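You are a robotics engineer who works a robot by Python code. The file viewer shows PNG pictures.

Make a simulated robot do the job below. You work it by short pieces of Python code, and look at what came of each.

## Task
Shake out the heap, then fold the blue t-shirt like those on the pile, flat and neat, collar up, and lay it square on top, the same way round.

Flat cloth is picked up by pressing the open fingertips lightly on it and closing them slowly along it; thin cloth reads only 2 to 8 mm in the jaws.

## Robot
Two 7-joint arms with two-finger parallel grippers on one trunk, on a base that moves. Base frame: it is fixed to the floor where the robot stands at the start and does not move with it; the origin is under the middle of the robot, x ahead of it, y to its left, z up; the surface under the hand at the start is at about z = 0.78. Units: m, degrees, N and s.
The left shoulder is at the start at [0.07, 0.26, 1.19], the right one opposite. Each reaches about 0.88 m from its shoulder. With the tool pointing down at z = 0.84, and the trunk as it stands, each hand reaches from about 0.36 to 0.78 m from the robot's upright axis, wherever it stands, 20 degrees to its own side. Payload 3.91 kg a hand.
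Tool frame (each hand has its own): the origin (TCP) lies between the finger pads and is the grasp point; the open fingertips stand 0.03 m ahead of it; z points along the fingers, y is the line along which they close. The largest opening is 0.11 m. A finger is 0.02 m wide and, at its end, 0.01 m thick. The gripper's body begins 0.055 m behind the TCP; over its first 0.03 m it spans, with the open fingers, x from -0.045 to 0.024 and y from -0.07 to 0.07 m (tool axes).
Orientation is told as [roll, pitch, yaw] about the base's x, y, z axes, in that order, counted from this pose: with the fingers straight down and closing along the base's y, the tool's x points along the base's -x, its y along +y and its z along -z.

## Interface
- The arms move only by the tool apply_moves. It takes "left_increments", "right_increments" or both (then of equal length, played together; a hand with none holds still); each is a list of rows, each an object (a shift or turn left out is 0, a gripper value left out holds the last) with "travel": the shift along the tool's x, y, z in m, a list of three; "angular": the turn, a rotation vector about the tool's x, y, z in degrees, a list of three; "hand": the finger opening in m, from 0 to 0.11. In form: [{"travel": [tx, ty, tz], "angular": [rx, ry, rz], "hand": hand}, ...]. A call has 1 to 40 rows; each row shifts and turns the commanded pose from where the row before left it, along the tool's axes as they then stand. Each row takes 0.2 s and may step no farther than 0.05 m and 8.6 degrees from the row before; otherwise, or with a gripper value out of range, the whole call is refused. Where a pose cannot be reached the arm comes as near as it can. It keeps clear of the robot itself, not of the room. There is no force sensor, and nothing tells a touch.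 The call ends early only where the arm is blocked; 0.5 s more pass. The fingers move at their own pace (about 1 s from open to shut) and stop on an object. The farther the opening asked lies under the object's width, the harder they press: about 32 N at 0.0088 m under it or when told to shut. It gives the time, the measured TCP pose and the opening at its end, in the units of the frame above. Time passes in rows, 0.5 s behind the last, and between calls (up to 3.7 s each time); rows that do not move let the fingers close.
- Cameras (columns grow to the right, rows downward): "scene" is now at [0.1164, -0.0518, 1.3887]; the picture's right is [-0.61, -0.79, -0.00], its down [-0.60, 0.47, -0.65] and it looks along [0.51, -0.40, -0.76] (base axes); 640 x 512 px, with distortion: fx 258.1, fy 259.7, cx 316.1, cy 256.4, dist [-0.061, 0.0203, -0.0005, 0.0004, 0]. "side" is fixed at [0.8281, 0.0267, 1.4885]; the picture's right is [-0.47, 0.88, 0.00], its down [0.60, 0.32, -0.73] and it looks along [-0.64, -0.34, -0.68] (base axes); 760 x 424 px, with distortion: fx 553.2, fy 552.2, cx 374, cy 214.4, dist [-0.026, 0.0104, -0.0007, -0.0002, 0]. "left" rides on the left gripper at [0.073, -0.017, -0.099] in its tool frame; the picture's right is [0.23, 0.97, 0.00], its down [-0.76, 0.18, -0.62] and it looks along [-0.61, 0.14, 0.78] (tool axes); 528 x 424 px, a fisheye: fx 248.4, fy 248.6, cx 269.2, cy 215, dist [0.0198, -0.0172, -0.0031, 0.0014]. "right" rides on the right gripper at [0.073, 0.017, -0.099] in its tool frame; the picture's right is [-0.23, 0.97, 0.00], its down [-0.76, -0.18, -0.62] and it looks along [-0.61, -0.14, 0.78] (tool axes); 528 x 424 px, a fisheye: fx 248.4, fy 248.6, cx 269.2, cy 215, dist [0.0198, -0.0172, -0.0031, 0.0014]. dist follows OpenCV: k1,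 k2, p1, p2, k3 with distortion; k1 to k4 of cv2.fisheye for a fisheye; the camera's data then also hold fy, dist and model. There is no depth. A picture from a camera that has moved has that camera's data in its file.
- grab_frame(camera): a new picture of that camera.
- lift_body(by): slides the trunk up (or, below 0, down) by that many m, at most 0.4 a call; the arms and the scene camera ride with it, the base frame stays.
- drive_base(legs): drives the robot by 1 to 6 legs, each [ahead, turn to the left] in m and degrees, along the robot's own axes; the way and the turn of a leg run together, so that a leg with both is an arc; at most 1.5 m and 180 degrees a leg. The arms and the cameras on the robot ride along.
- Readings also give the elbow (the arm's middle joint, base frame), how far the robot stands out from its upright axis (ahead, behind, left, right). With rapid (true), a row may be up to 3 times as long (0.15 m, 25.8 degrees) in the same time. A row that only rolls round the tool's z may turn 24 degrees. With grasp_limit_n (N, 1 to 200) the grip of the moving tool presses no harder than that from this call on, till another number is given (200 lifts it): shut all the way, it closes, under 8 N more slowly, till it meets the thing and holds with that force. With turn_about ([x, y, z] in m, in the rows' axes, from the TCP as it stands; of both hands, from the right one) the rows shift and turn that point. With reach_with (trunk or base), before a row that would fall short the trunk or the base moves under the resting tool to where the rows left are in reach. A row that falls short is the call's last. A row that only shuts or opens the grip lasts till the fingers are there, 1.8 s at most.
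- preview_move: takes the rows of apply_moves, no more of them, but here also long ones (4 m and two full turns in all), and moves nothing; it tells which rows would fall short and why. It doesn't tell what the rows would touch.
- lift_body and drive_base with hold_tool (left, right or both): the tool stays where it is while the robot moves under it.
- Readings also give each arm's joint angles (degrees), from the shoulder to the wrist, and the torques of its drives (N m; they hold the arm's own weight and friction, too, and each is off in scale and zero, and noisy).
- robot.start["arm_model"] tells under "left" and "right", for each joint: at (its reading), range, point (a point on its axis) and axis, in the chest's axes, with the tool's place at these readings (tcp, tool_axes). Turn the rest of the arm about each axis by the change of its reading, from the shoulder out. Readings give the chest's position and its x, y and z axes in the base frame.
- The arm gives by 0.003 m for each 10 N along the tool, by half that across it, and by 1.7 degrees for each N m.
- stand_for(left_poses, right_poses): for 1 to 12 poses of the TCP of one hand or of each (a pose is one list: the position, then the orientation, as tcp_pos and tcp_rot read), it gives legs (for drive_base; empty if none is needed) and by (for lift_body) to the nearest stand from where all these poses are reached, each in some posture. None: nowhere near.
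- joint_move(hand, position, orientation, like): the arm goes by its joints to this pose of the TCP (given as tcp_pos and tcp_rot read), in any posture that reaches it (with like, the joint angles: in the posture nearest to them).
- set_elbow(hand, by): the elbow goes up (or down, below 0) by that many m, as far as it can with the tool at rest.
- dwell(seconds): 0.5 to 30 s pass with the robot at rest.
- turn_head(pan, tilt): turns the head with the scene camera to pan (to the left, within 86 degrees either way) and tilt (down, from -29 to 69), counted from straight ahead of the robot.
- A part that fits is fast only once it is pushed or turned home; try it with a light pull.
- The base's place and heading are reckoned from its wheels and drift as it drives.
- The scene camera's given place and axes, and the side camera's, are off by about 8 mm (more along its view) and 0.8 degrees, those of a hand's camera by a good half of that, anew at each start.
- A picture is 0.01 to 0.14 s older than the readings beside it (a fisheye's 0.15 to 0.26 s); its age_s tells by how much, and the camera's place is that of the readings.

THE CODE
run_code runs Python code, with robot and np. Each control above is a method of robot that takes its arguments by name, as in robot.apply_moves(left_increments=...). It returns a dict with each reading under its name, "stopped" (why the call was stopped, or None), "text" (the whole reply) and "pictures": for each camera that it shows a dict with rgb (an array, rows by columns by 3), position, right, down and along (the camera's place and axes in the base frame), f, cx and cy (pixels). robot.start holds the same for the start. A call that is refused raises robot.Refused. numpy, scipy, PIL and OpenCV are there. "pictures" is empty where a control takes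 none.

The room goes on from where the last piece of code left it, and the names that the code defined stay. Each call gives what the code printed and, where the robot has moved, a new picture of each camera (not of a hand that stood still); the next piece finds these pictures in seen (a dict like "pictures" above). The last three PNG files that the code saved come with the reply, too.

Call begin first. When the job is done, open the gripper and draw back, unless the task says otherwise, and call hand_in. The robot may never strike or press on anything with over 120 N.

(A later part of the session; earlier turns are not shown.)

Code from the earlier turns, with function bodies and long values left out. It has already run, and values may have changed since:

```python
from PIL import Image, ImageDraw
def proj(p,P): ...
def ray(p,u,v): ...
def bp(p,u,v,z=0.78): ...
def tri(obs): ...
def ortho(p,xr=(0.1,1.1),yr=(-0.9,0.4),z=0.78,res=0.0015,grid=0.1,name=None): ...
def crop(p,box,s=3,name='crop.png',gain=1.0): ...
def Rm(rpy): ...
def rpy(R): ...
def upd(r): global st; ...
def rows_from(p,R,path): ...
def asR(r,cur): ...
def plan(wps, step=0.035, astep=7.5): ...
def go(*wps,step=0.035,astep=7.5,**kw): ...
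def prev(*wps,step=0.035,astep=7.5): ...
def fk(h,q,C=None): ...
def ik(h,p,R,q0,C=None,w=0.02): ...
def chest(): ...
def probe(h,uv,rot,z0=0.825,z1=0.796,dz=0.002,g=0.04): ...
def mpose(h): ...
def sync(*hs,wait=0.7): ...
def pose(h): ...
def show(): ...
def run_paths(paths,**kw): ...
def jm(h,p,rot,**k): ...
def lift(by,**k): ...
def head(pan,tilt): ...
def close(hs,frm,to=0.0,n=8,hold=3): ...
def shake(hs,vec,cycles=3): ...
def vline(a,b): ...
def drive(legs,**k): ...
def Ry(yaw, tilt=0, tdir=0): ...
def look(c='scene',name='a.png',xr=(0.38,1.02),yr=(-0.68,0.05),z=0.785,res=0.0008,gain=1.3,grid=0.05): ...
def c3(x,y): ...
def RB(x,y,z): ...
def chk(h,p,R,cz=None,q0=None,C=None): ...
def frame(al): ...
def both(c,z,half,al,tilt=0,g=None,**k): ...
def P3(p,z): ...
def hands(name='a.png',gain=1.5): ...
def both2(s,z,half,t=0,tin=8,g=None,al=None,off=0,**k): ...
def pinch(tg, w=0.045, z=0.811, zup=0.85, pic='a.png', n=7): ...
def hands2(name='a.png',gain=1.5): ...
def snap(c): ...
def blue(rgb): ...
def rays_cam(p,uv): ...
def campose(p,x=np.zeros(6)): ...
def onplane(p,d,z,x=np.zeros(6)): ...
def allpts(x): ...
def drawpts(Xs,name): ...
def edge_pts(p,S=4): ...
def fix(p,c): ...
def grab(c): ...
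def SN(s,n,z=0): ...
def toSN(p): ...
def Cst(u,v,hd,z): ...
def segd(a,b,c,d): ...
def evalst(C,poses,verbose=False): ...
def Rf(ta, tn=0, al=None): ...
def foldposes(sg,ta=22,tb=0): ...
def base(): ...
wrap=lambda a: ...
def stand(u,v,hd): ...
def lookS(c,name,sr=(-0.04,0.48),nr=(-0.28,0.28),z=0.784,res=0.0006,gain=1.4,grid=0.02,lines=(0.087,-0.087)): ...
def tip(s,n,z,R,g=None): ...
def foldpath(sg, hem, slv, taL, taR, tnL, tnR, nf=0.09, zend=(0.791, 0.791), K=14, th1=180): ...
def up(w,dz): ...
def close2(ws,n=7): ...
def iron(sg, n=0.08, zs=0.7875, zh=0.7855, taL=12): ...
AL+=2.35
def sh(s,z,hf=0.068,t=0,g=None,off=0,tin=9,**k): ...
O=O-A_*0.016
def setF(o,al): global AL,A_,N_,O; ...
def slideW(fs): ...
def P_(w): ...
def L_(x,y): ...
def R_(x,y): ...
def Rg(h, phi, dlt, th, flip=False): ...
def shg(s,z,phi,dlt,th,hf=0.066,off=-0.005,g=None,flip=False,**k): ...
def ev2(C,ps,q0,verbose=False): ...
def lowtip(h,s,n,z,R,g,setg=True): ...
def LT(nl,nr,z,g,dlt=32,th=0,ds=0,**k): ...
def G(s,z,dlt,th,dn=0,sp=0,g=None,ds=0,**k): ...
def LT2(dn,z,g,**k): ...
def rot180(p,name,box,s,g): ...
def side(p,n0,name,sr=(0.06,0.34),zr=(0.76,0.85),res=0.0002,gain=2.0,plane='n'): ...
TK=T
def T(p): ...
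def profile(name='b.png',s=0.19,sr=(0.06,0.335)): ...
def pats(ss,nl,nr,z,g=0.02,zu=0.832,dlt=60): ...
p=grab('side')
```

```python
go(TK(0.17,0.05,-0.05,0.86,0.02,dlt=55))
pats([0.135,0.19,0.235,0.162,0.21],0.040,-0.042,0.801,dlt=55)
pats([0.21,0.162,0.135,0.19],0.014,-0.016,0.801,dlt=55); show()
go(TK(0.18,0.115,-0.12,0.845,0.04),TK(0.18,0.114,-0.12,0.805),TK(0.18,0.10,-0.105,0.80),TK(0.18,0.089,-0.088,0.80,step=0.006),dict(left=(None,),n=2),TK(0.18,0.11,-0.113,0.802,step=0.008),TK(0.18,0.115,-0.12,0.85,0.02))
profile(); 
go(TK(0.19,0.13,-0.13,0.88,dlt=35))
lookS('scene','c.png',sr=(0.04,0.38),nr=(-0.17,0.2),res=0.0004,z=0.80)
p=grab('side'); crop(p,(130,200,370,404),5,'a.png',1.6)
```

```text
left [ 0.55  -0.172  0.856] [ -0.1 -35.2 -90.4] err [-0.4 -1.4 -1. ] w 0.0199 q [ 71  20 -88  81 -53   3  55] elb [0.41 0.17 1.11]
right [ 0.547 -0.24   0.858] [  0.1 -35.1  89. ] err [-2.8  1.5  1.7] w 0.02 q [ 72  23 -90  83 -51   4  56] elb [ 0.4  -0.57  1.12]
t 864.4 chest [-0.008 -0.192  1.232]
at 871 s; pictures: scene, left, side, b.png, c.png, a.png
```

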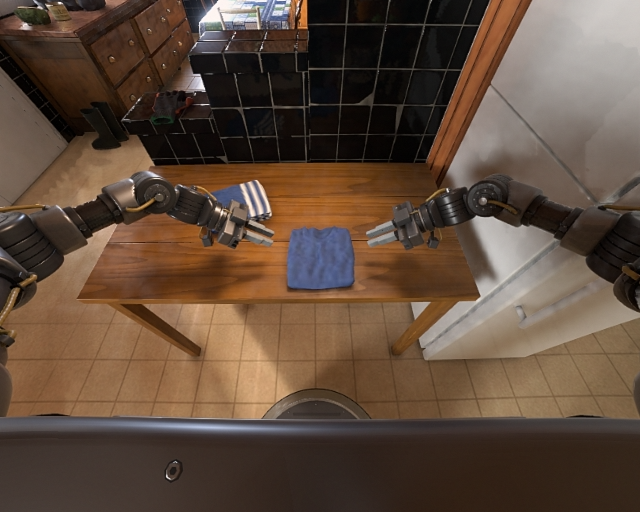

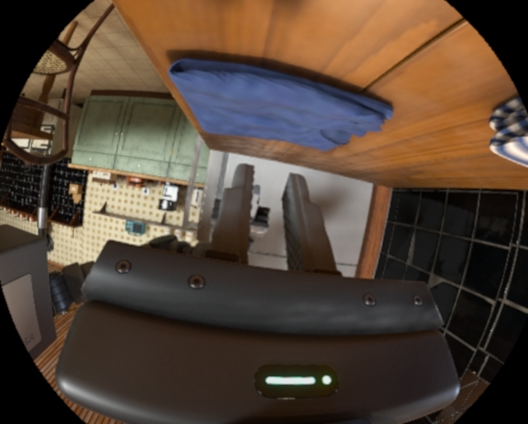

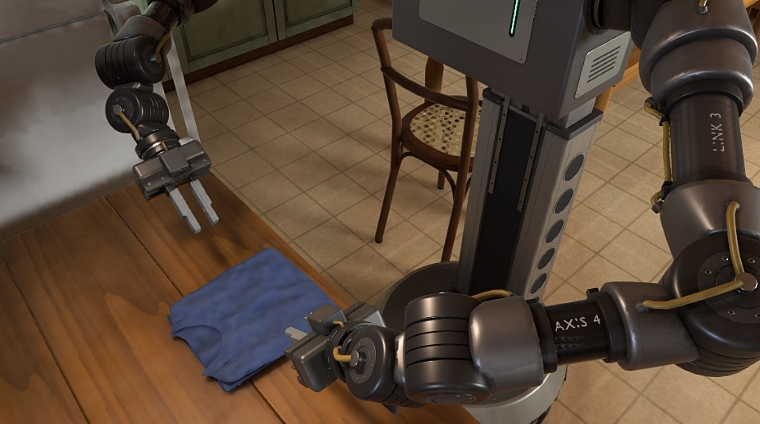

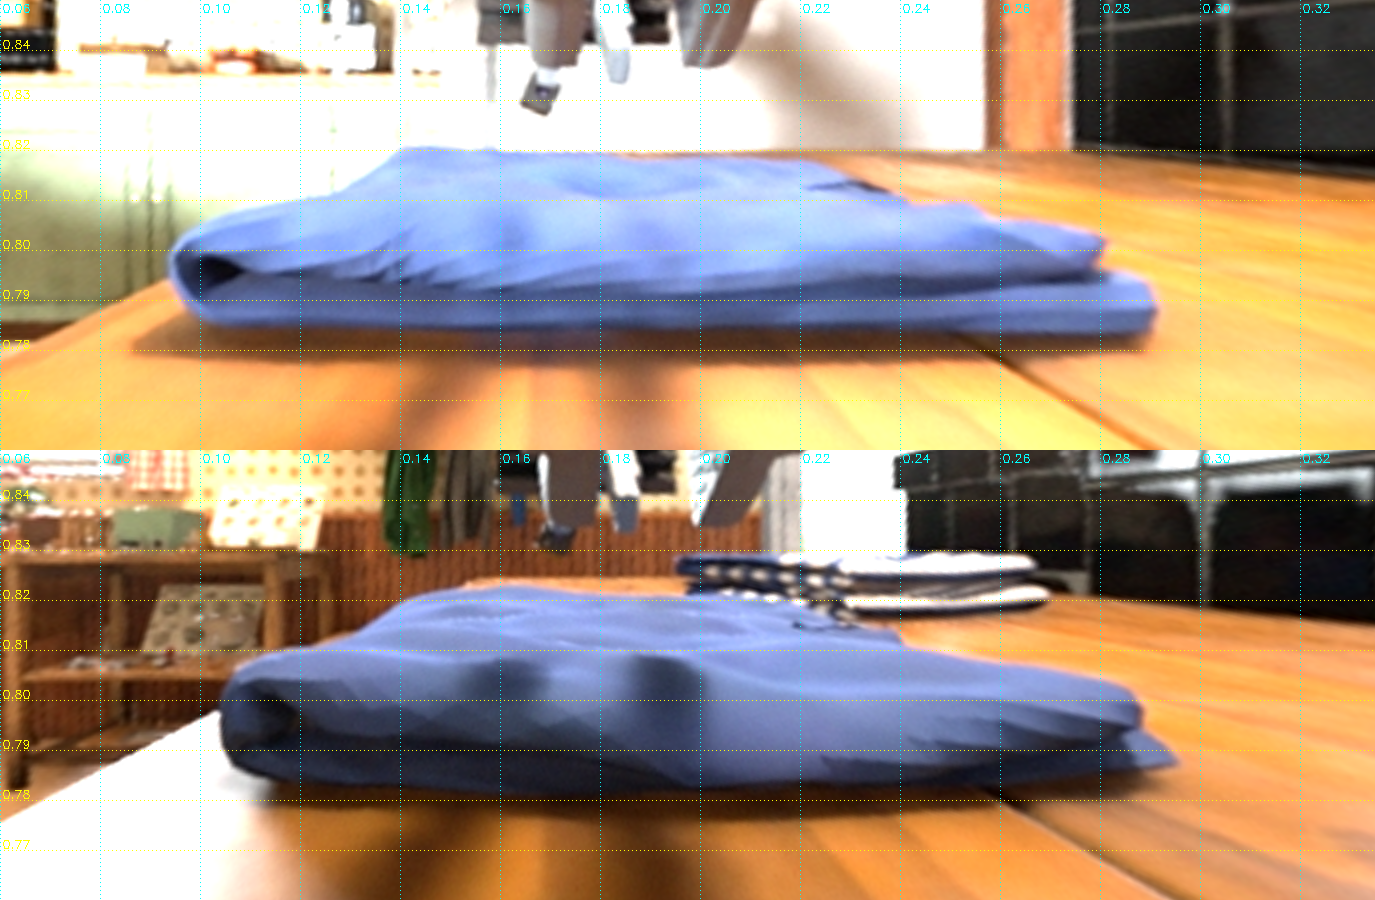

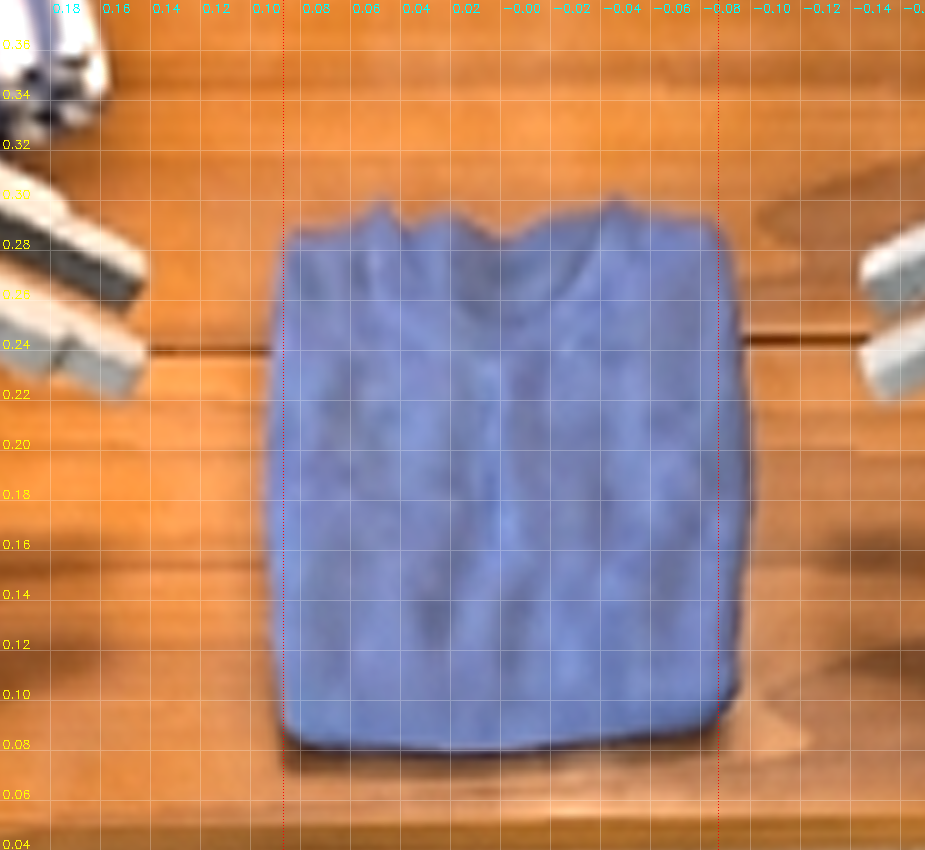

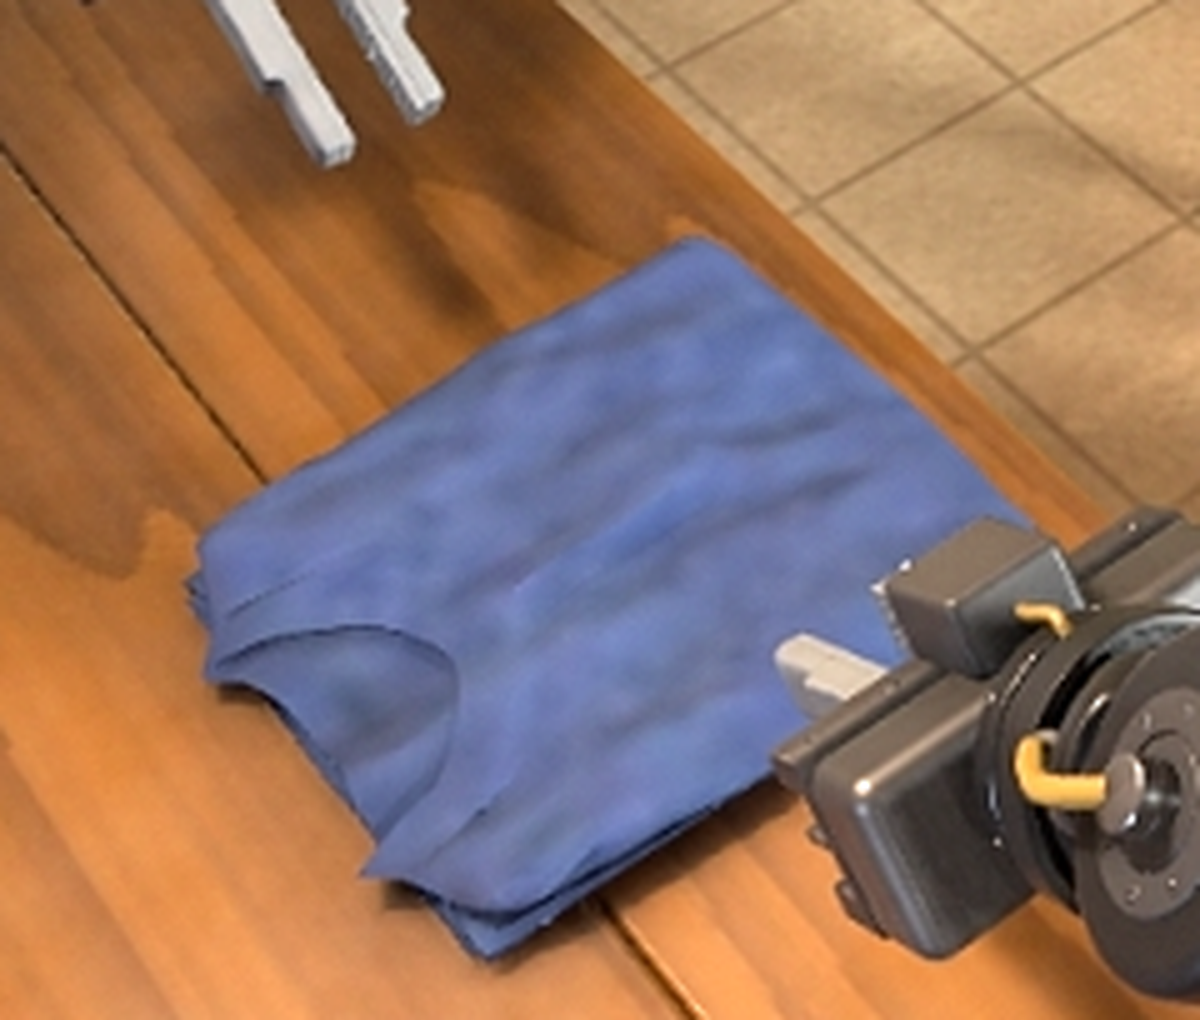

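```python
def RR(az,dlt): return Ry(az+90,90-dlt,az)
def tp(p,R,g=None): return (np.array(p,float)-R[:,2]*0.03,R,g)
seeds=[[50,50,-94,106,-17,7,-47],[70,20,-115,110,-50,-50,60],[60,40,-90,120,-40,-60,10]]
for al,vc in ((0,-0.2),(20,-0.2),(25,-0.25),(35,-0.25)):
  A2,_=frame(al); pc=np.array([0.405,vc,0.78])
  for (u,v,hd) in [(-0.008,-0.192,0),(-0.008,-0.192,-15),(-0.008,-0.192,-30),(0,-0.05,-20),(0,-0.05,-35)]:
    out=[]
    for cz in (1.23,1.33):
      best=None
      for sd in seeds:
        q=np.array(sd,float); worst=0
        for pp,R in [(pc-A2*0.06,RR(al,32)),(pc,RR(al,32))]:
            q,e,a_,pt,mx=ik('right',tp(pp,R)[0],R,q,Cst(u,v,hd,cz)); worst=max(worst,mx+e*20+a_*0.05)
        if best is None or worst<best[0]: best=(round(float(worst),2),q.round(0).astype(int).tolist(),pt[3].round(2).tolist())
      out.append(best)
    print(al,vc,(u,v,hd),out)
```

```text
0 -0.2 (-0.008, -0.192, 0) [(0.85, [-13, -10, -54, 107, 64, -27, -117], [-0.01, -0.36, 0.87]), (0.79, [-8, -5, -58, 87, 58, -22, -92], [0.02, -0.4, 0.96])]
0 -0.2 (-0.008, -0.192, -15) [(0.85, [-6, -11, -66, 99, 62, -33, -112], [-0.01, -0.36, 0.86]), (0.8, [0, -6, -72, 78, 55, -27, -86], [0.02, -0.4, 0.96])]
0 -0.2 (-0.008, -0.192, -30) [(0.87, [2, -12, -80, 91, 58, -40, -103], [-0.01, -0.37, 0.87]), (0.85, [6, -10, -84, 70, 48, -30, -78], [0.01, -0.39, 0.97])]
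0 -0.2 (0, -0.05, -20) [(0.66, [-1, 8, -62, 113, 49, -44, -101], [-0.03, -0.35, 0.85]), (0.59, [2, 12, -68, 93, 42, -32, -79], [-0.02, -0.37, 0.95])]
0 -0.2 (0, -0.05, -35) [(0.65, [12, 6, -78, 104, 41, -49, -86], [-0.03, -0.36, 0.86]), (0.66, [11, 6, -78, 85, 33, -33, -73], [-0.03, -0.36, 0.96])]
20 -0.2 (-0.008, -0.192, 0) [(0.69, [-5, 8, -61, 115, 50, -42, -104], [0.04, -0.48, 0.85]), (0.59, [-1, 12, -67, 96, 43, -30, -82], [0.07, -0.5, 0.95])]
20 -0.2 (-0.008, -0.192, -15) [(0.65, [8, 7, -76, 107, 43, -48, -91], [0.05, -0.49, 0.86]), (0.64, [8, 7, -77, 88, 34, -32, -76], [0.05, -0.49, 0.96])]
20 -0.2 (-0.008, -0.192, -30) [(0.71, [16, 2, -84, 100, 27, -49, -78], [0.03, -0.49, 0.87]), (0.73, [12, 0, -82, 81, 22, -31, -73], [0.01, -0.47, 0.96])]
20 -0.2 (0, -0.05, -20) [(0.7, [11, 26, -64, 116, 13, -45, -68], [0.0, -0.47, 0.88]), (0.46, [8, 22, -66, 97, 15, -28, -68], [-0.0, -0.45, 0.98])]
20 -0.2 (0, -0.05, -35) [(0.59, [20, 16, -70, 106, -3, -43, -61], [-0.02, -0.44, 0.88]), (0.58, [16, 13, -72, 88, 3, -26, -66], [-0.03, -0.42, 0.97])]
25 -0.25 (-0.008, -0.192, 0) [(0.76, [-2, 23, -62, 121, 39, -45, -89], [0.07, -0.57, 0.87]), (0.51, [0, 23, -66, 101, 33, -30, -75], [0.07, -0.57, 0.97])]
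25 -0.25 (-0.008, -0.192, -15) [(0.67, [11, 18, -71, 113, 25, -48, -77], [0.05, -0.57, 0.87]), (0.54, [9, 16, -72, 94, 21, -30, -72], [0.04, -0.55, 0.96])]
25 -0.25 (-0.008, -0.192, -30) [(0.61, [19, 10, -76, 104, 7, -46, -67], [0.02, -0.55, 0.87]), (0.64, [15, 8, -76, 85, 9, -28, -69], [0.0, -0.52, 0.97])]
25 -0.25 (0, -0.05, -20) [(0.69, [11, 33, -55, 116, -7, -38, -57], [-0.01, -0.52, 0.91]), (0.42, [9, 29, -60, 97, 1, -22, -63], [-0.01, -0.49, 0.99])]
25 -0.25 (0, -0.05, -35) [(0.56, [23, 21, -63, 105, -18, -35, -53], [-0.03, -0.48, 0.9]), (0.52, [19, 18, -66, 87, -9, -19, -63], [-0.03, -0.45, 0.99])]
35 -0.25 (-0.008, -0.192, 0) [(0.76, [5, 32, -64, 121, 21, -44, -72], [0.1, -0.63, 0.9]), (0.48, [3, 28, -65, 102, 20, -27, -69], [0.09, -0.61, 0.98])]
35 -0.25 (-0.008, -0.192, -15) [(0.67, [14, 22, -65, 113, 1, -44, -64], [0.06, -0.6, 0.88]), (0.5, [11, 19, -68, 94, 6, -26, -68], [0.05, -0.58, 0.97])]
35 -0.25 (-0.008, -0.192, -30) [(0.59, [23, 12, -72, 103, -12, -40, -58], [0.03, -0.57, 0.89]), (0.62, [19, 10, -74, 84, -5, -23, -67], [0.02, -0.55, 0.97])]
35 -0.25 (0, -0.05, -20) [(0.64, [14, 34, -50, 113, -22, -29, -52], [0.0, -0.53, 0.92]), (0.39, [12, 30, -57, 94, -12, -15, -62], [0.0, -0.51, 1.0])]
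35 -0.25 (0, -0.05, -35) [(0.5, [28, 23, -63, 102, -28, -25, -50], [-0.01, -0.51, 0.92]), (0.51, [24, 19, -66, 83, -21, -12, -63], [-0.01, -0.47, 1.0])]
at 871 s; pictures: none, as the robot has not moved
```

```python
O0=O.copy(); AL0=AL; F0=SN(0.082,-0.003); F1=np.array([0.374,-0.215,0]); AL1=12.0
def fr(f):
    al=AL0+(AL1-AL0)*f; A2,N2=frame(al); F=F0+(F1-F0)*f; setF(F-A2*0.082+N2*0.003,al)
go(TK(0.205,0.058,-0.062,0.85,0.05,dlt=62),dict(left=(None,),n=2),TK(0.205,0.056,-0.06,0.82,dlt=62),TK(0.205,0.056,-0.06,0.7975,dlt=62,step=0.007),dict(left=(None,),n=1)); show()
W=[]
for f in np.linspace(0,1,9)[1:]:
    fr(f); W.append(TK(0.205,0.056,-0.06,0.7975,dlt=62,step=0.012))
go(*W,dict(left=(None,),n=1)); show()
go(TK(0.205,0.057,-0.061,0.825,dlt=62,step=0.01),TK(0.2,0.13,-0.13,0.90,dlt=62)); show()
lookS('scene','c.png',sr=(0.04,0.38),nr=(-0.17,0.2),res=0.0004,z=0.80)
p=grab('side'); crop(p,(170,200,410,404),5,'a.png',1.6)
```

```text
left [ 0.564 -0.137  0.825] [ -0.3 -28.  -90.7] err [-1.5 -1.6  1.4] w 0.0501 q [ 72  19 -91  74 -56   3  51] elb [0.41 0.16 1.11]
right [ 0.563 -0.279  0.825] [  0.1 -28.5  89.3] err [-1.3  1.1  0.6] w 0.05 q [ 73  22 -95  76 -53   5  52] elb [ 0.41 -0.57  1.12]
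t 874.0 chest [-0.007 -0.191  1.23 ]
left [ 0.477 -0.12   0.824] [ -0.  -28.1 -77.9] err [-2.1 -2.  -0.5] w 0.0501 q [ 66  30 -90 102 -54 -17  74] elb [0.38 0.23 1.09]
right [ 0.504 -0.258  0.826] [  0.  -28.2 101.9] err [-4.6  0.6  1.9] w 0.05 q [ 74  22 -97  85 -54   5  48] elb [ 0.4  -0.57  1.13]
t 876.8 chest [-0.006 -0.191  1.23 ]
left [ 0.455 -0.049  0.924] [ -0.1 -28.1 -77.9] err [-3.4 -2.5 -2.2] w 0.0501 q [ 76  42 -85 119 -62 -10  84] elb [0.36 0.3  1.16]
right [ 0.517 -0.328  0.925] [  0.  -28.2 101.9] err [-1.6  0.1 -1.1] w 0.05 q [ 84  33 -94  95 -62  13  51] elb [ 0.39 -0.63  1.19]
t 879.1 chest [-0.006 -0.191  1.231]
at 879 s; pictures: scene, right, left, side, c.png, a.png
```

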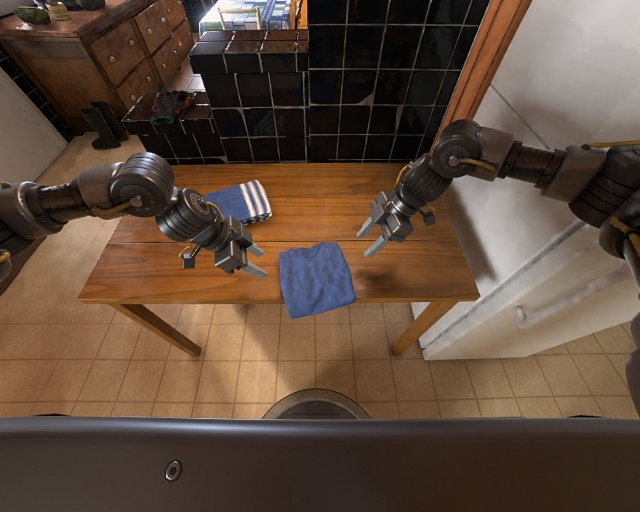

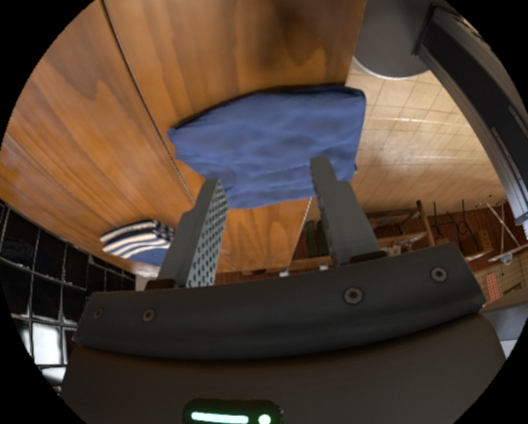

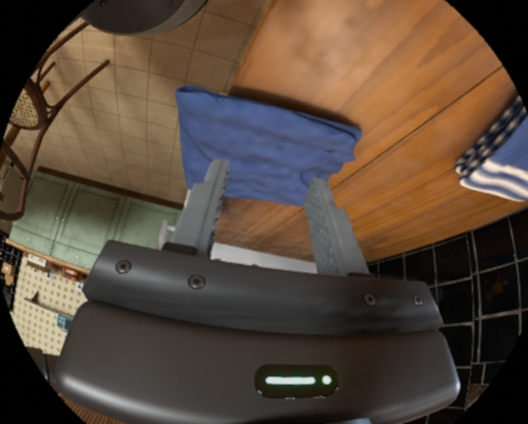

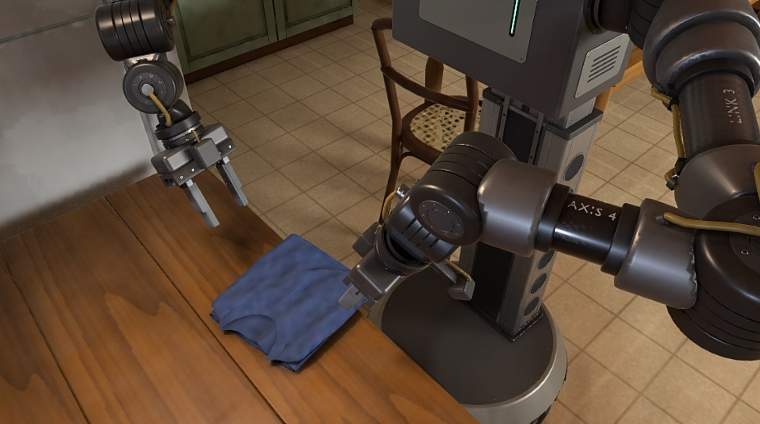

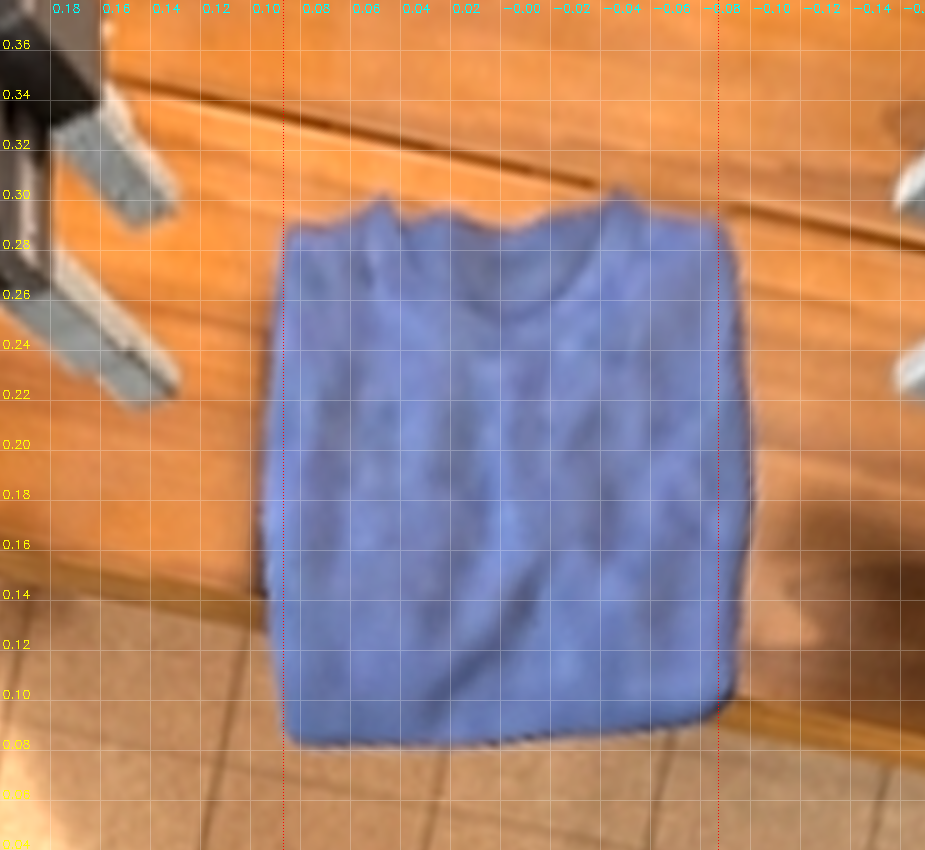

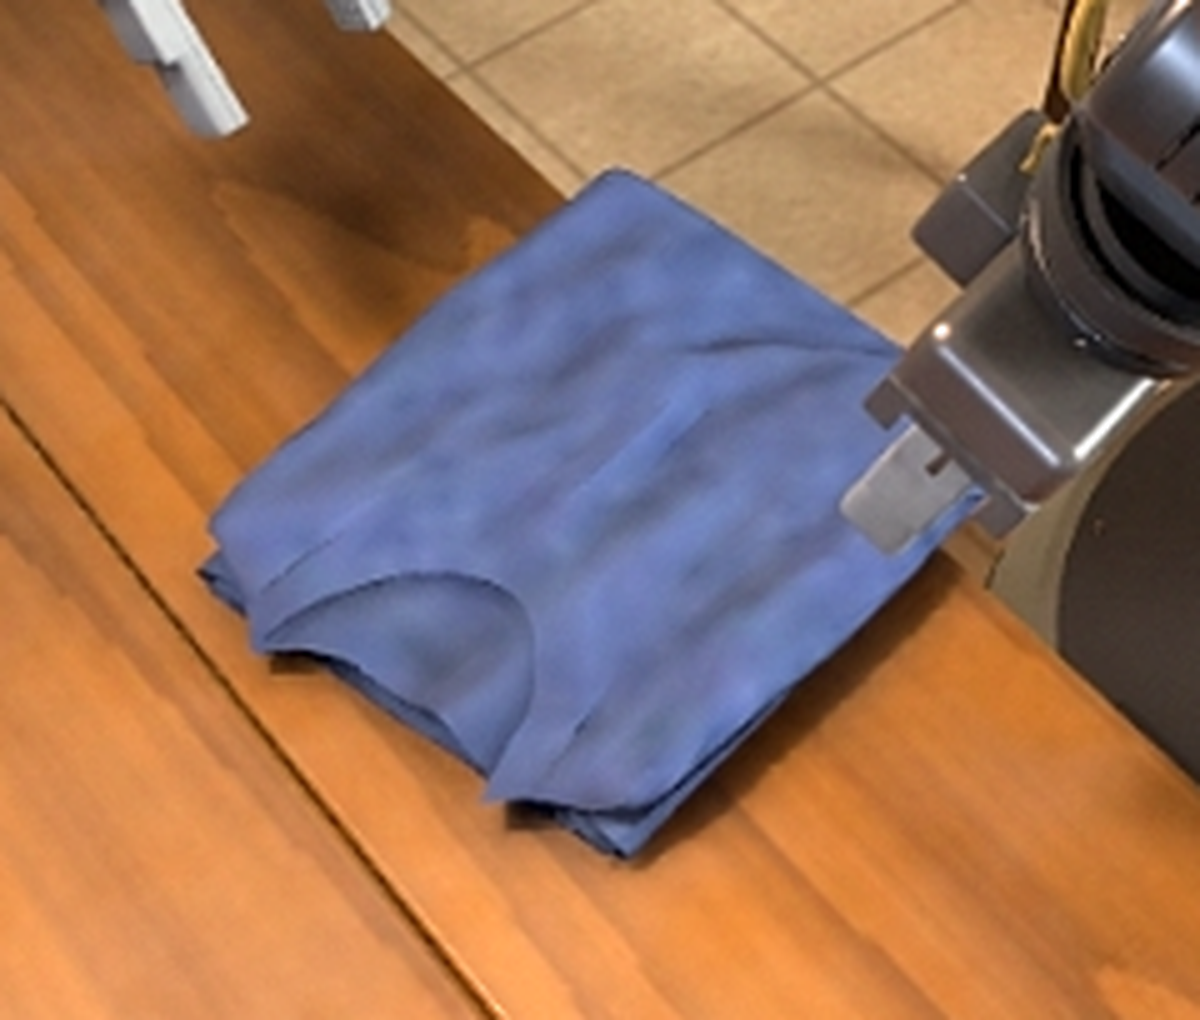

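```python
go(dict(left=([0.44,0.12,1.02],Ry(-90),0.05),right=tp([0.40,-0.33,0.93],RR(90,45),0.06))); show()
lift(0.09); sync(); show()
Wr=[dict(right=tp([0.35,-0.29,0.92],RR(70,35))),dict(right=tp([0.34,-0.24,0.87],RR(40,32))),dict(right=tp(SN(0.05,-0.003,0.84),RR(AL,32)))]
r=prev(*Wr)
```

```text
left [0.437 0.118 1.021] [ -0.2   0.  -90.2] err [-3.3 -1.8  1.1] w 0.0501 q [ 118   46 -119  124  -73   11   76] elb [0.33 0.32 1.35]
right [ 0.398 -0.349  0.952] [ -44.9   -0.1 -179.9] err [-1.7  1.8  0.8] w 0.0598 q [ 78  55 -94 126 -41   4 -24] elb [ 0.3  -0.75  1.18]
t 881.9 chest [-0.006 -0.192  1.23 ]
left [0.437 0.118 1.111] [ -0.2   0.1 -90.2] err [0. 0. 0.] w 0.0501 q [ 118   46 -120  124  -72   12   76] elb [0.33 0.31 1.44]
right [ 0.399 -0.351  1.042] [ -45.1   -0.3 -179.9] err [0. 0. 0.] w 0.0598 q [ 78  55 -94 126 -41   4 -24] elb [ 0.3  -0.75  1.27]
t 884.9 chest [-0.008 -0.19   1.318]
every row is in reach
at 885 s; pictures: scene, right, left, side
```

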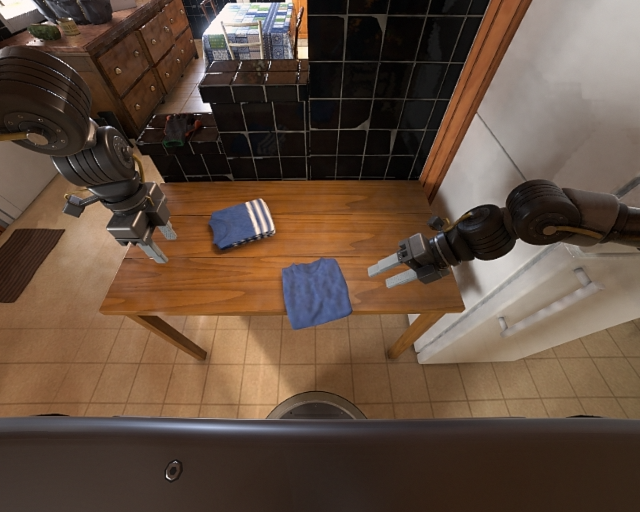

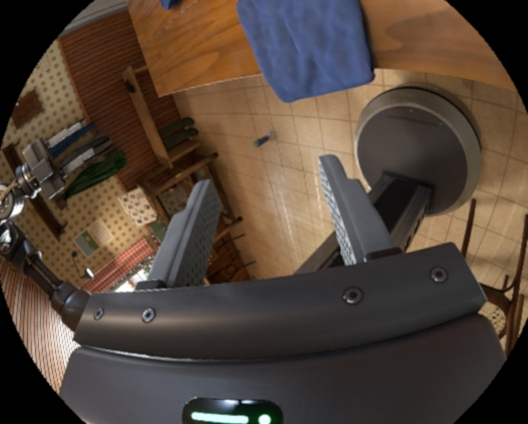

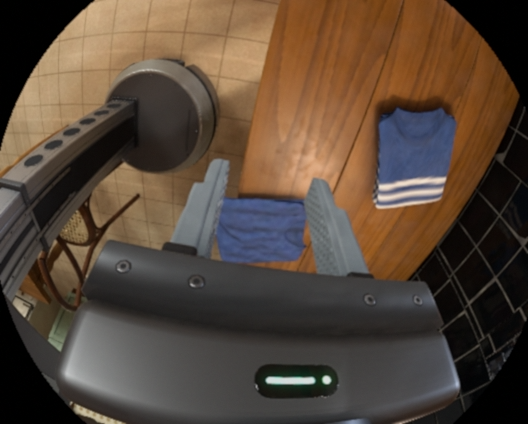

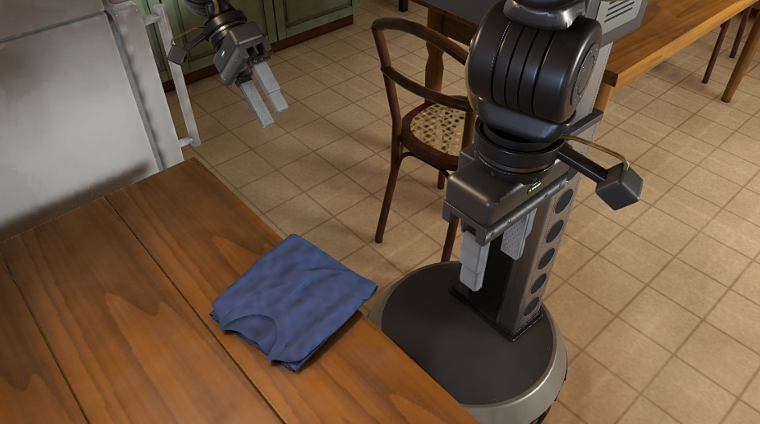

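```python
for w in Wr:
    go(w); show()
head(-70,50)
p=grab('scene'); Image.fromarray(np.clip(p['rgb']*1.2,0,255).astype(np.uint8)).resize((1280,1024),Image.LANCZOS).save('a.png')
head(0,58)
```

```text
left [0.436 0.117 1.112] [ -0.2   0.1 -90.2] err [-1.  -1.2  1.6] w 0.0501 q [ 118   46 -120  124  -72   11   76] elb [0.32 0.32 1.44]
right [ 0.339 -0.31   0.937] [-55.    0.3 159.9] err [-2.4  2.8  0.1] w 0.0598 q [ 46  55 -97 130  -7 -23 -41] elb [ 0.23 -0.75  1.15]
t 886.2 chest [-0.008 -0.193  1.32 ]
left [0.438 0.117 1.113] [ -0.2   0.1 -90.2] err [ 1.  -1.2  1.7] w 0.0501 q [ 118   45 -120  124  -72   12   76] elb [0.32 0.32 1.44]
right [ 0.321 -0.253  0.886] [-58.    0.2 130.1] err [0.3 3.2 0.6] w 0.0598 q [ 14  35 -90 126  42 -42 -78] elb [ 0.14 -0.65  1.  ]
t 887.8 chest [-0.007 -0.192  1.318]
left [0.438 0.118 1.112] [ -0.2   0.1 -90.2] err [ 0.9 -0.4  1.5] w 0.0501 q [ 118   45 -120  124  -72   11   76] elb [0.32 0.32 1.44]
right [ 0.318 -0.227  0.857] [-58.1  -0.1 101.7] err [-0.1  0.   0.6] w 0.0598 q [  -5   11  -78  112   72  -33 -103] elb [ 0.03 -0.49  0.94]
t 889.4 chest [-0.007 -0.192  1.321]
at 893 s; pictures: scene, right, side, a.png
```

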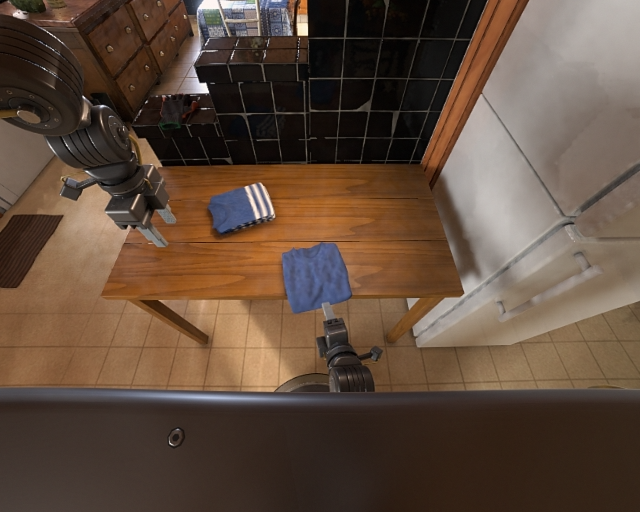

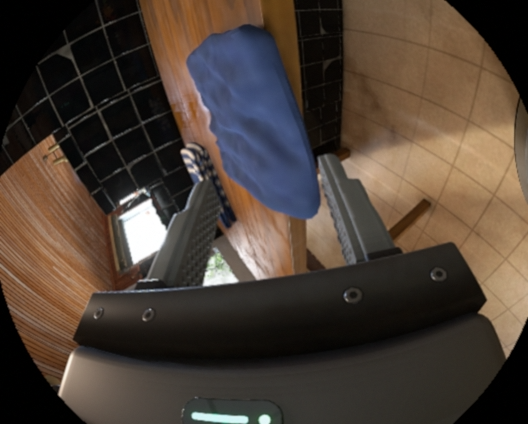

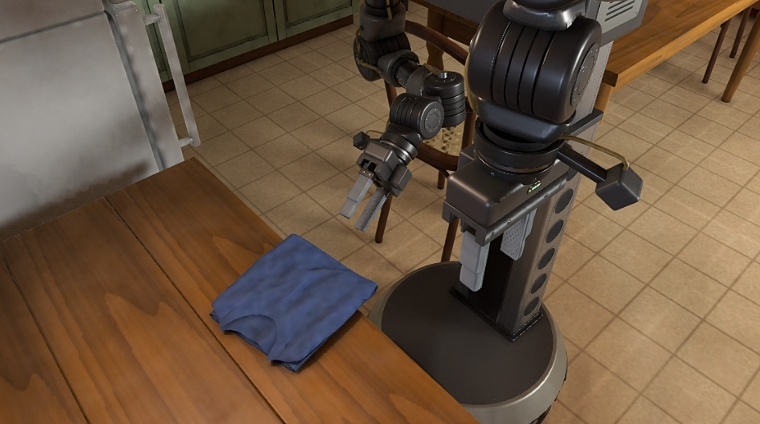

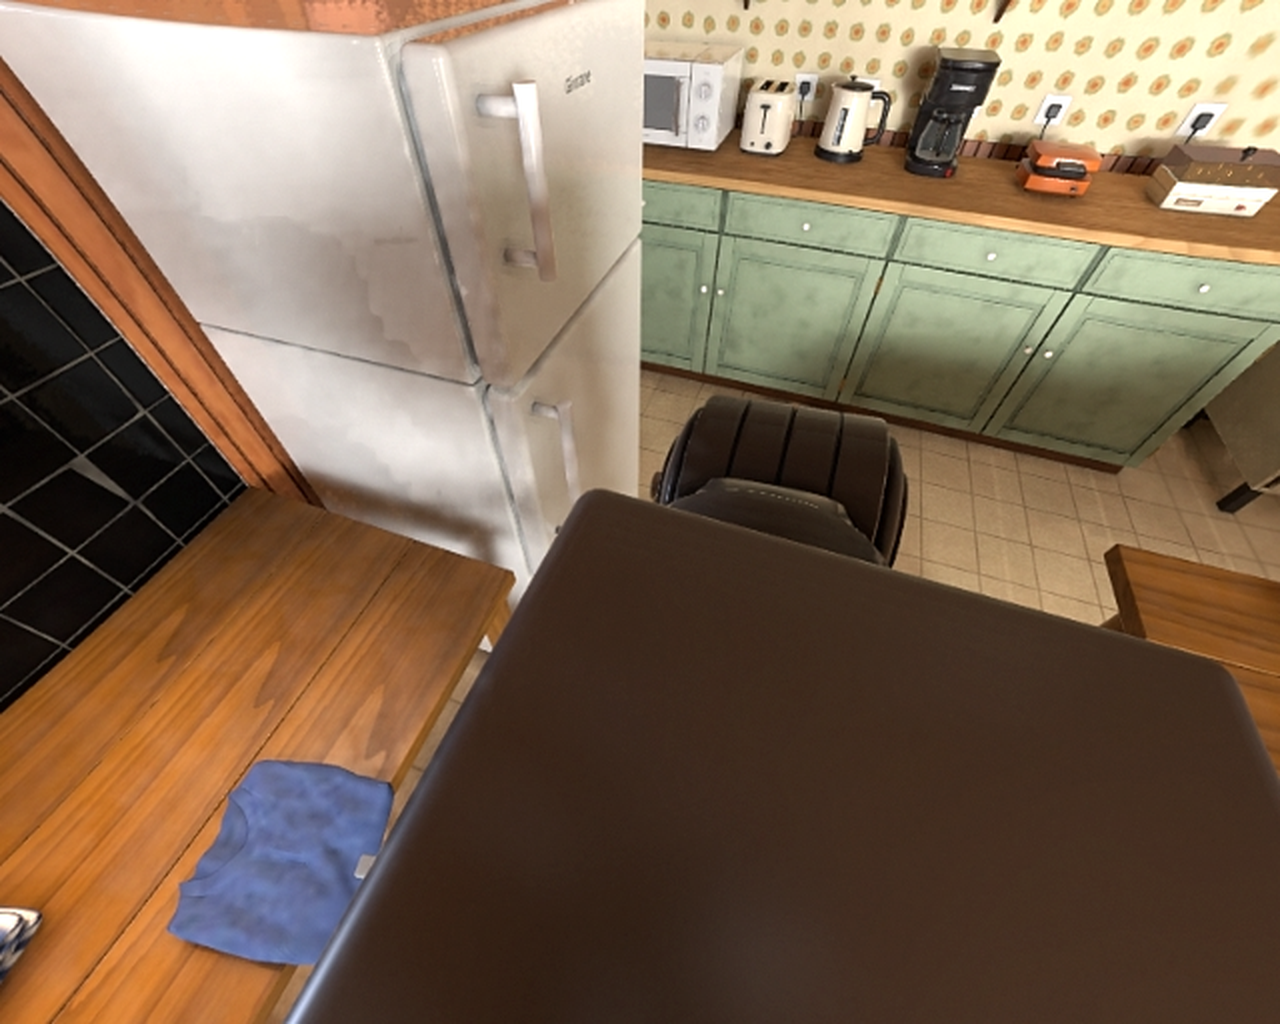

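```python
def LR(s,z,g,dlt=30,n=-0.002,**k): return dict(right=lowtip('right',s,n,z,RR(AL,dlt),g),**k)
W=[LR(0.04,0.78,0.08),LR(0.05,0.75,0.08),LR(0.119,0.75,0.08,step=0.012)]
r=prev(*W,LR(0.12,0.79,0.08))
if 'short' not in r['text']:
    go(*W,dict(right=(None,),n=1)); show()
    b=grab('right'); crop(b,(130,0,420,300),3.5,'a.png',1.8)
    go(LR(0.119,0.775,0.08,step=0.008),LR(0.123,0.790,0.08,step=0.008),dict(right=(None,),n=1)); show()
    b=grab('right'); crop(b,(130,0,420,300),3.5,'b.png',1.8)
    lookS('scene','c.png',sr=(0.0,0.34),nr=(-0.17,0.17),res=0.0004,z=0.80)
```

```text
every row is in reach
left [0.439 0.118 1.112] [ -0.2   0.1 -90.2] err [ 1.3 -0.4  1.4] w 0.0501 q [ 118   45 -120  124  -72   11   76] elb [0.32 0.32 1.44]
right [ 0.406 -0.207  0.8  ] [-60.1  -0.2 101.7] err [1.4 1.  0.1] w 0.08 q [  4   9 -73  92  56 -32 -80] elb [ 0.1  -0.48  0.94]
t 895.0 chest [-0.007 -0.192  1.321]
left [0.438 0.118 1.112] [ -0.2   0.1 -90.2] err [ 0.9 -0.4  1.6] w 0.0501 q [ 118   45 -120  124  -72   12   76] elb [0.32 0.32 1.44]
right [ 0.408 -0.206  0.84 ] [-60.1  -0.1 101.7] err [0.3 0.6 0.7] w 0.08 q [  5   9 -74 100  60 -38 -88] elb [ 0.1  -0.48  0.94]
t 896.6 chest [-0.007 -0.192  1.32 ]
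at 897 s; pictures: scene, right, side, a.png, b.png, c.png
```

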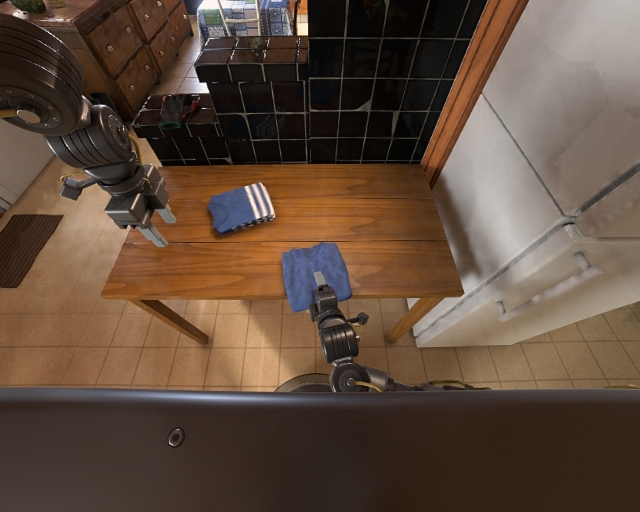

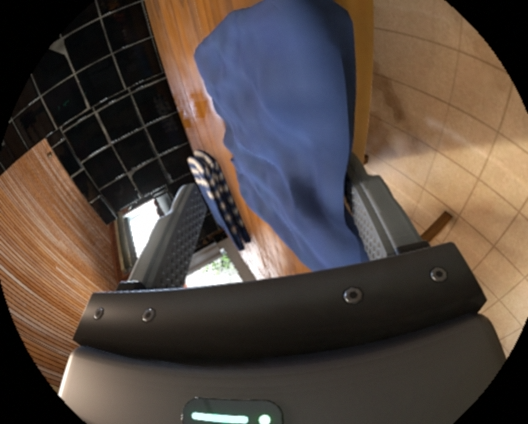

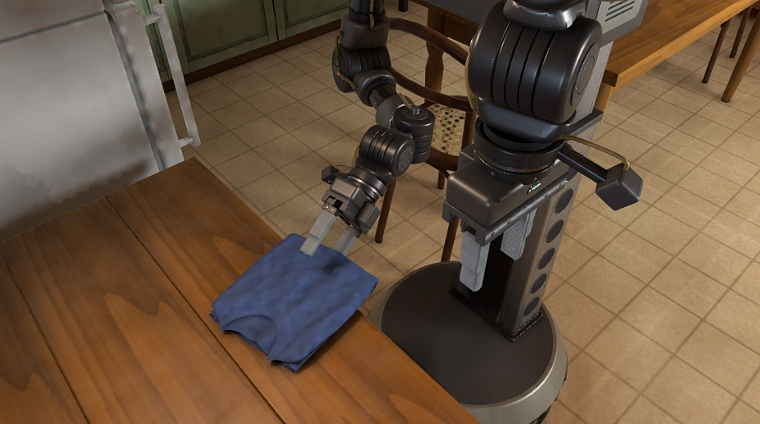

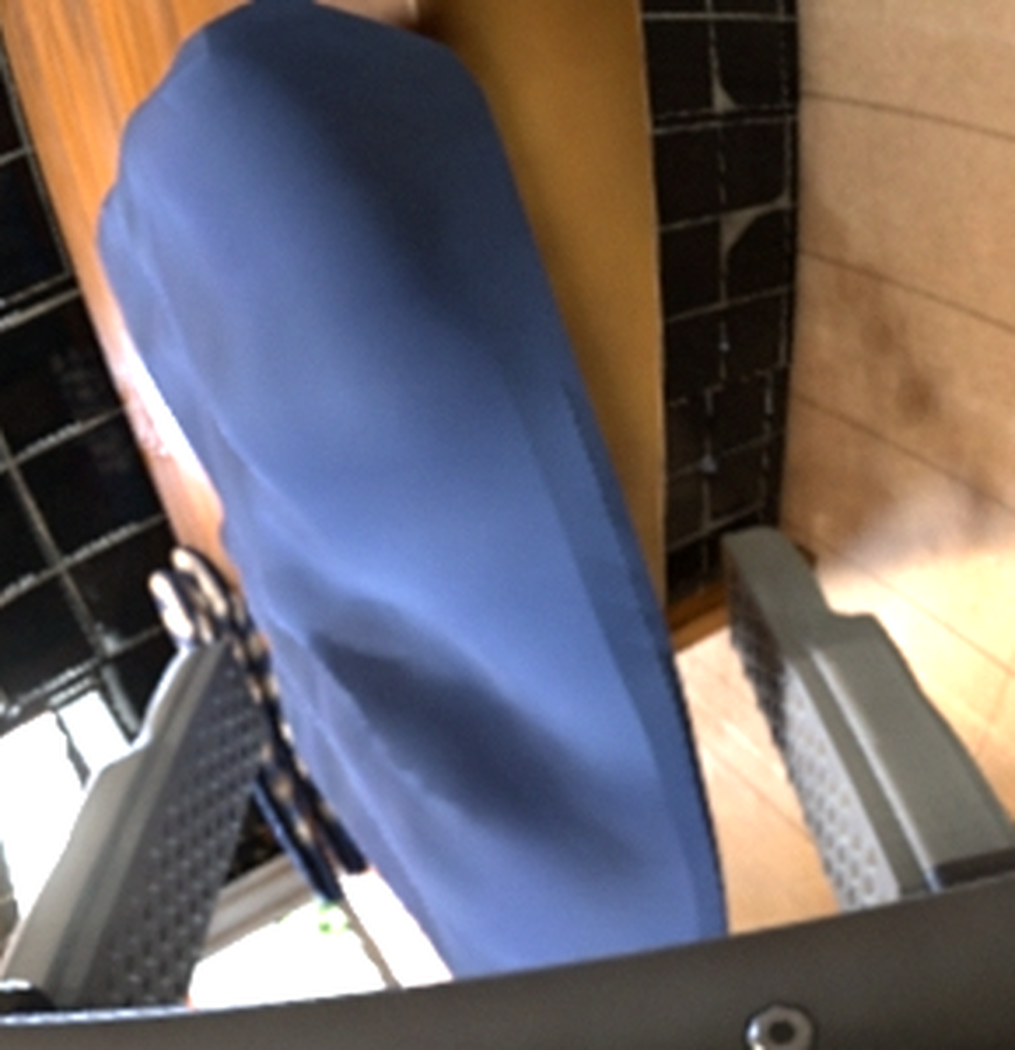

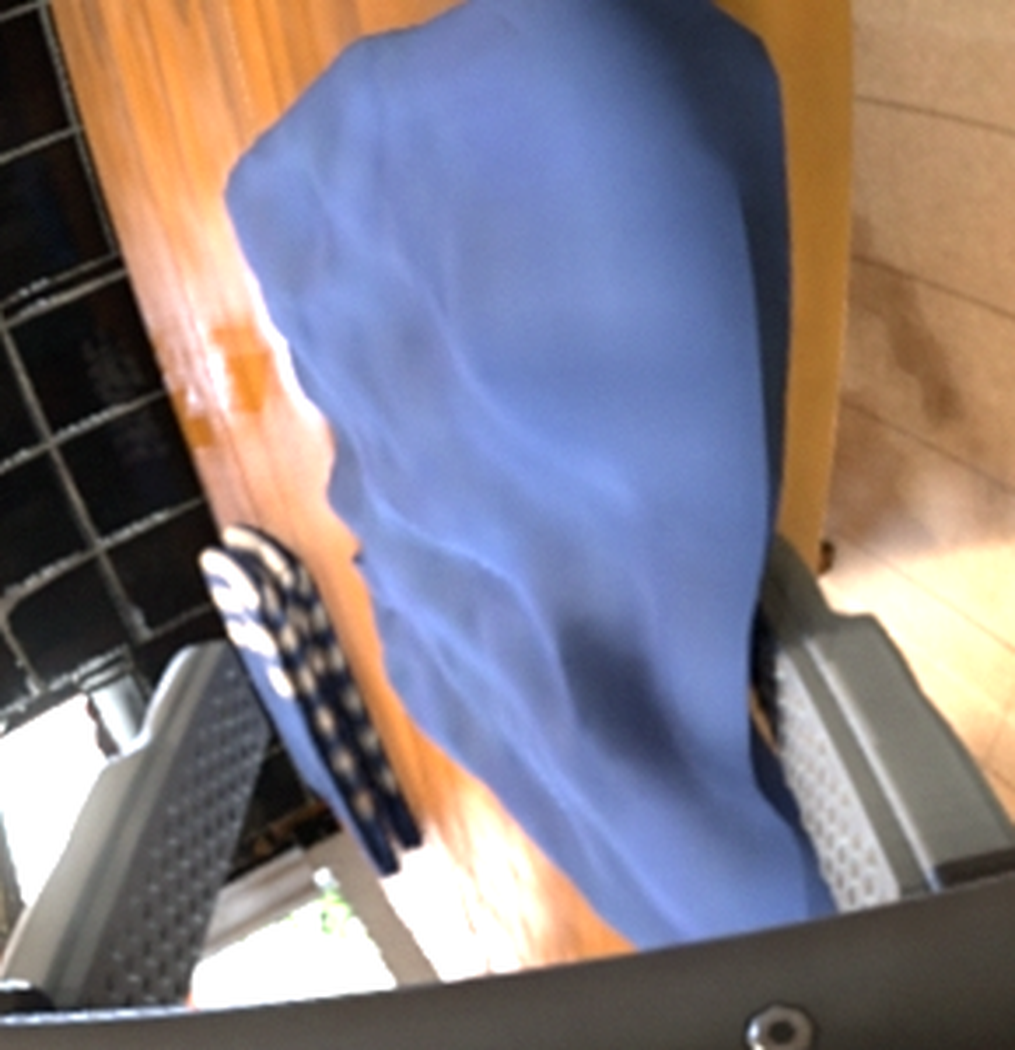

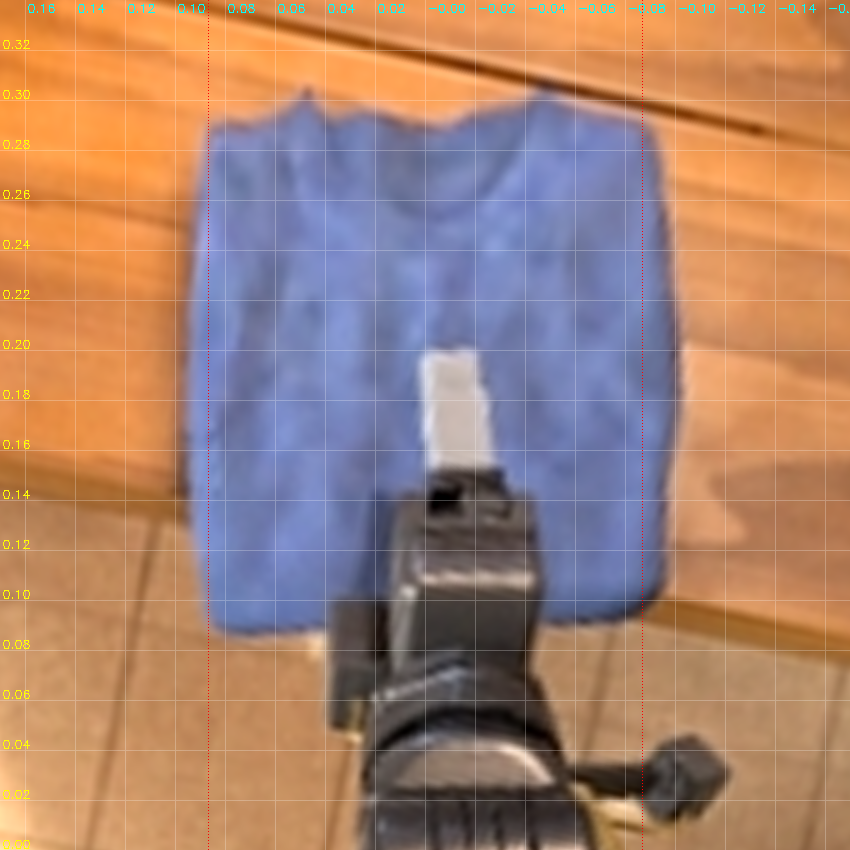

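```python
go(*[LR(0.125,0.790,g) for g in (0.07,0.06,0.05,0.04,0.032,0.024,0.016,0.008)],dict(right=(None,None,0.0),n=3)); show()
b=grab('right'); crop(b,(130,0,420,300),3.5,'b.png',1.8)
lookS('scene','c.png',sr=(0.0,0.34),nr=(-0.17,0.17),res=0.0004,z=0.80)
p=grab('side'); crop(p,(190,190,430,394),5,'a.png',1.6)
```

```text
left [0.438 0.118 1.112] [ -0.2   0.1 -90.2] err [ 1.  -0.5  1.5] w 0.0501 q [ 118   45 -120  124  -72   12   76] elb [0.32 0.32 1.44]
right [ 0.391 -0.21   0.807] [-60.1  -0.1 101.7] err [-1.4  0.4 -1. ] w 0.004 q [  3   9 -74  95  59 -33 -83] elb [ 0.09 -0.48  0.94]
t 899.5 chest [-0.007 -0.192  1.32 ]
at 900 s; pictures: scene, right, side, b.png, c.png, a.png
```

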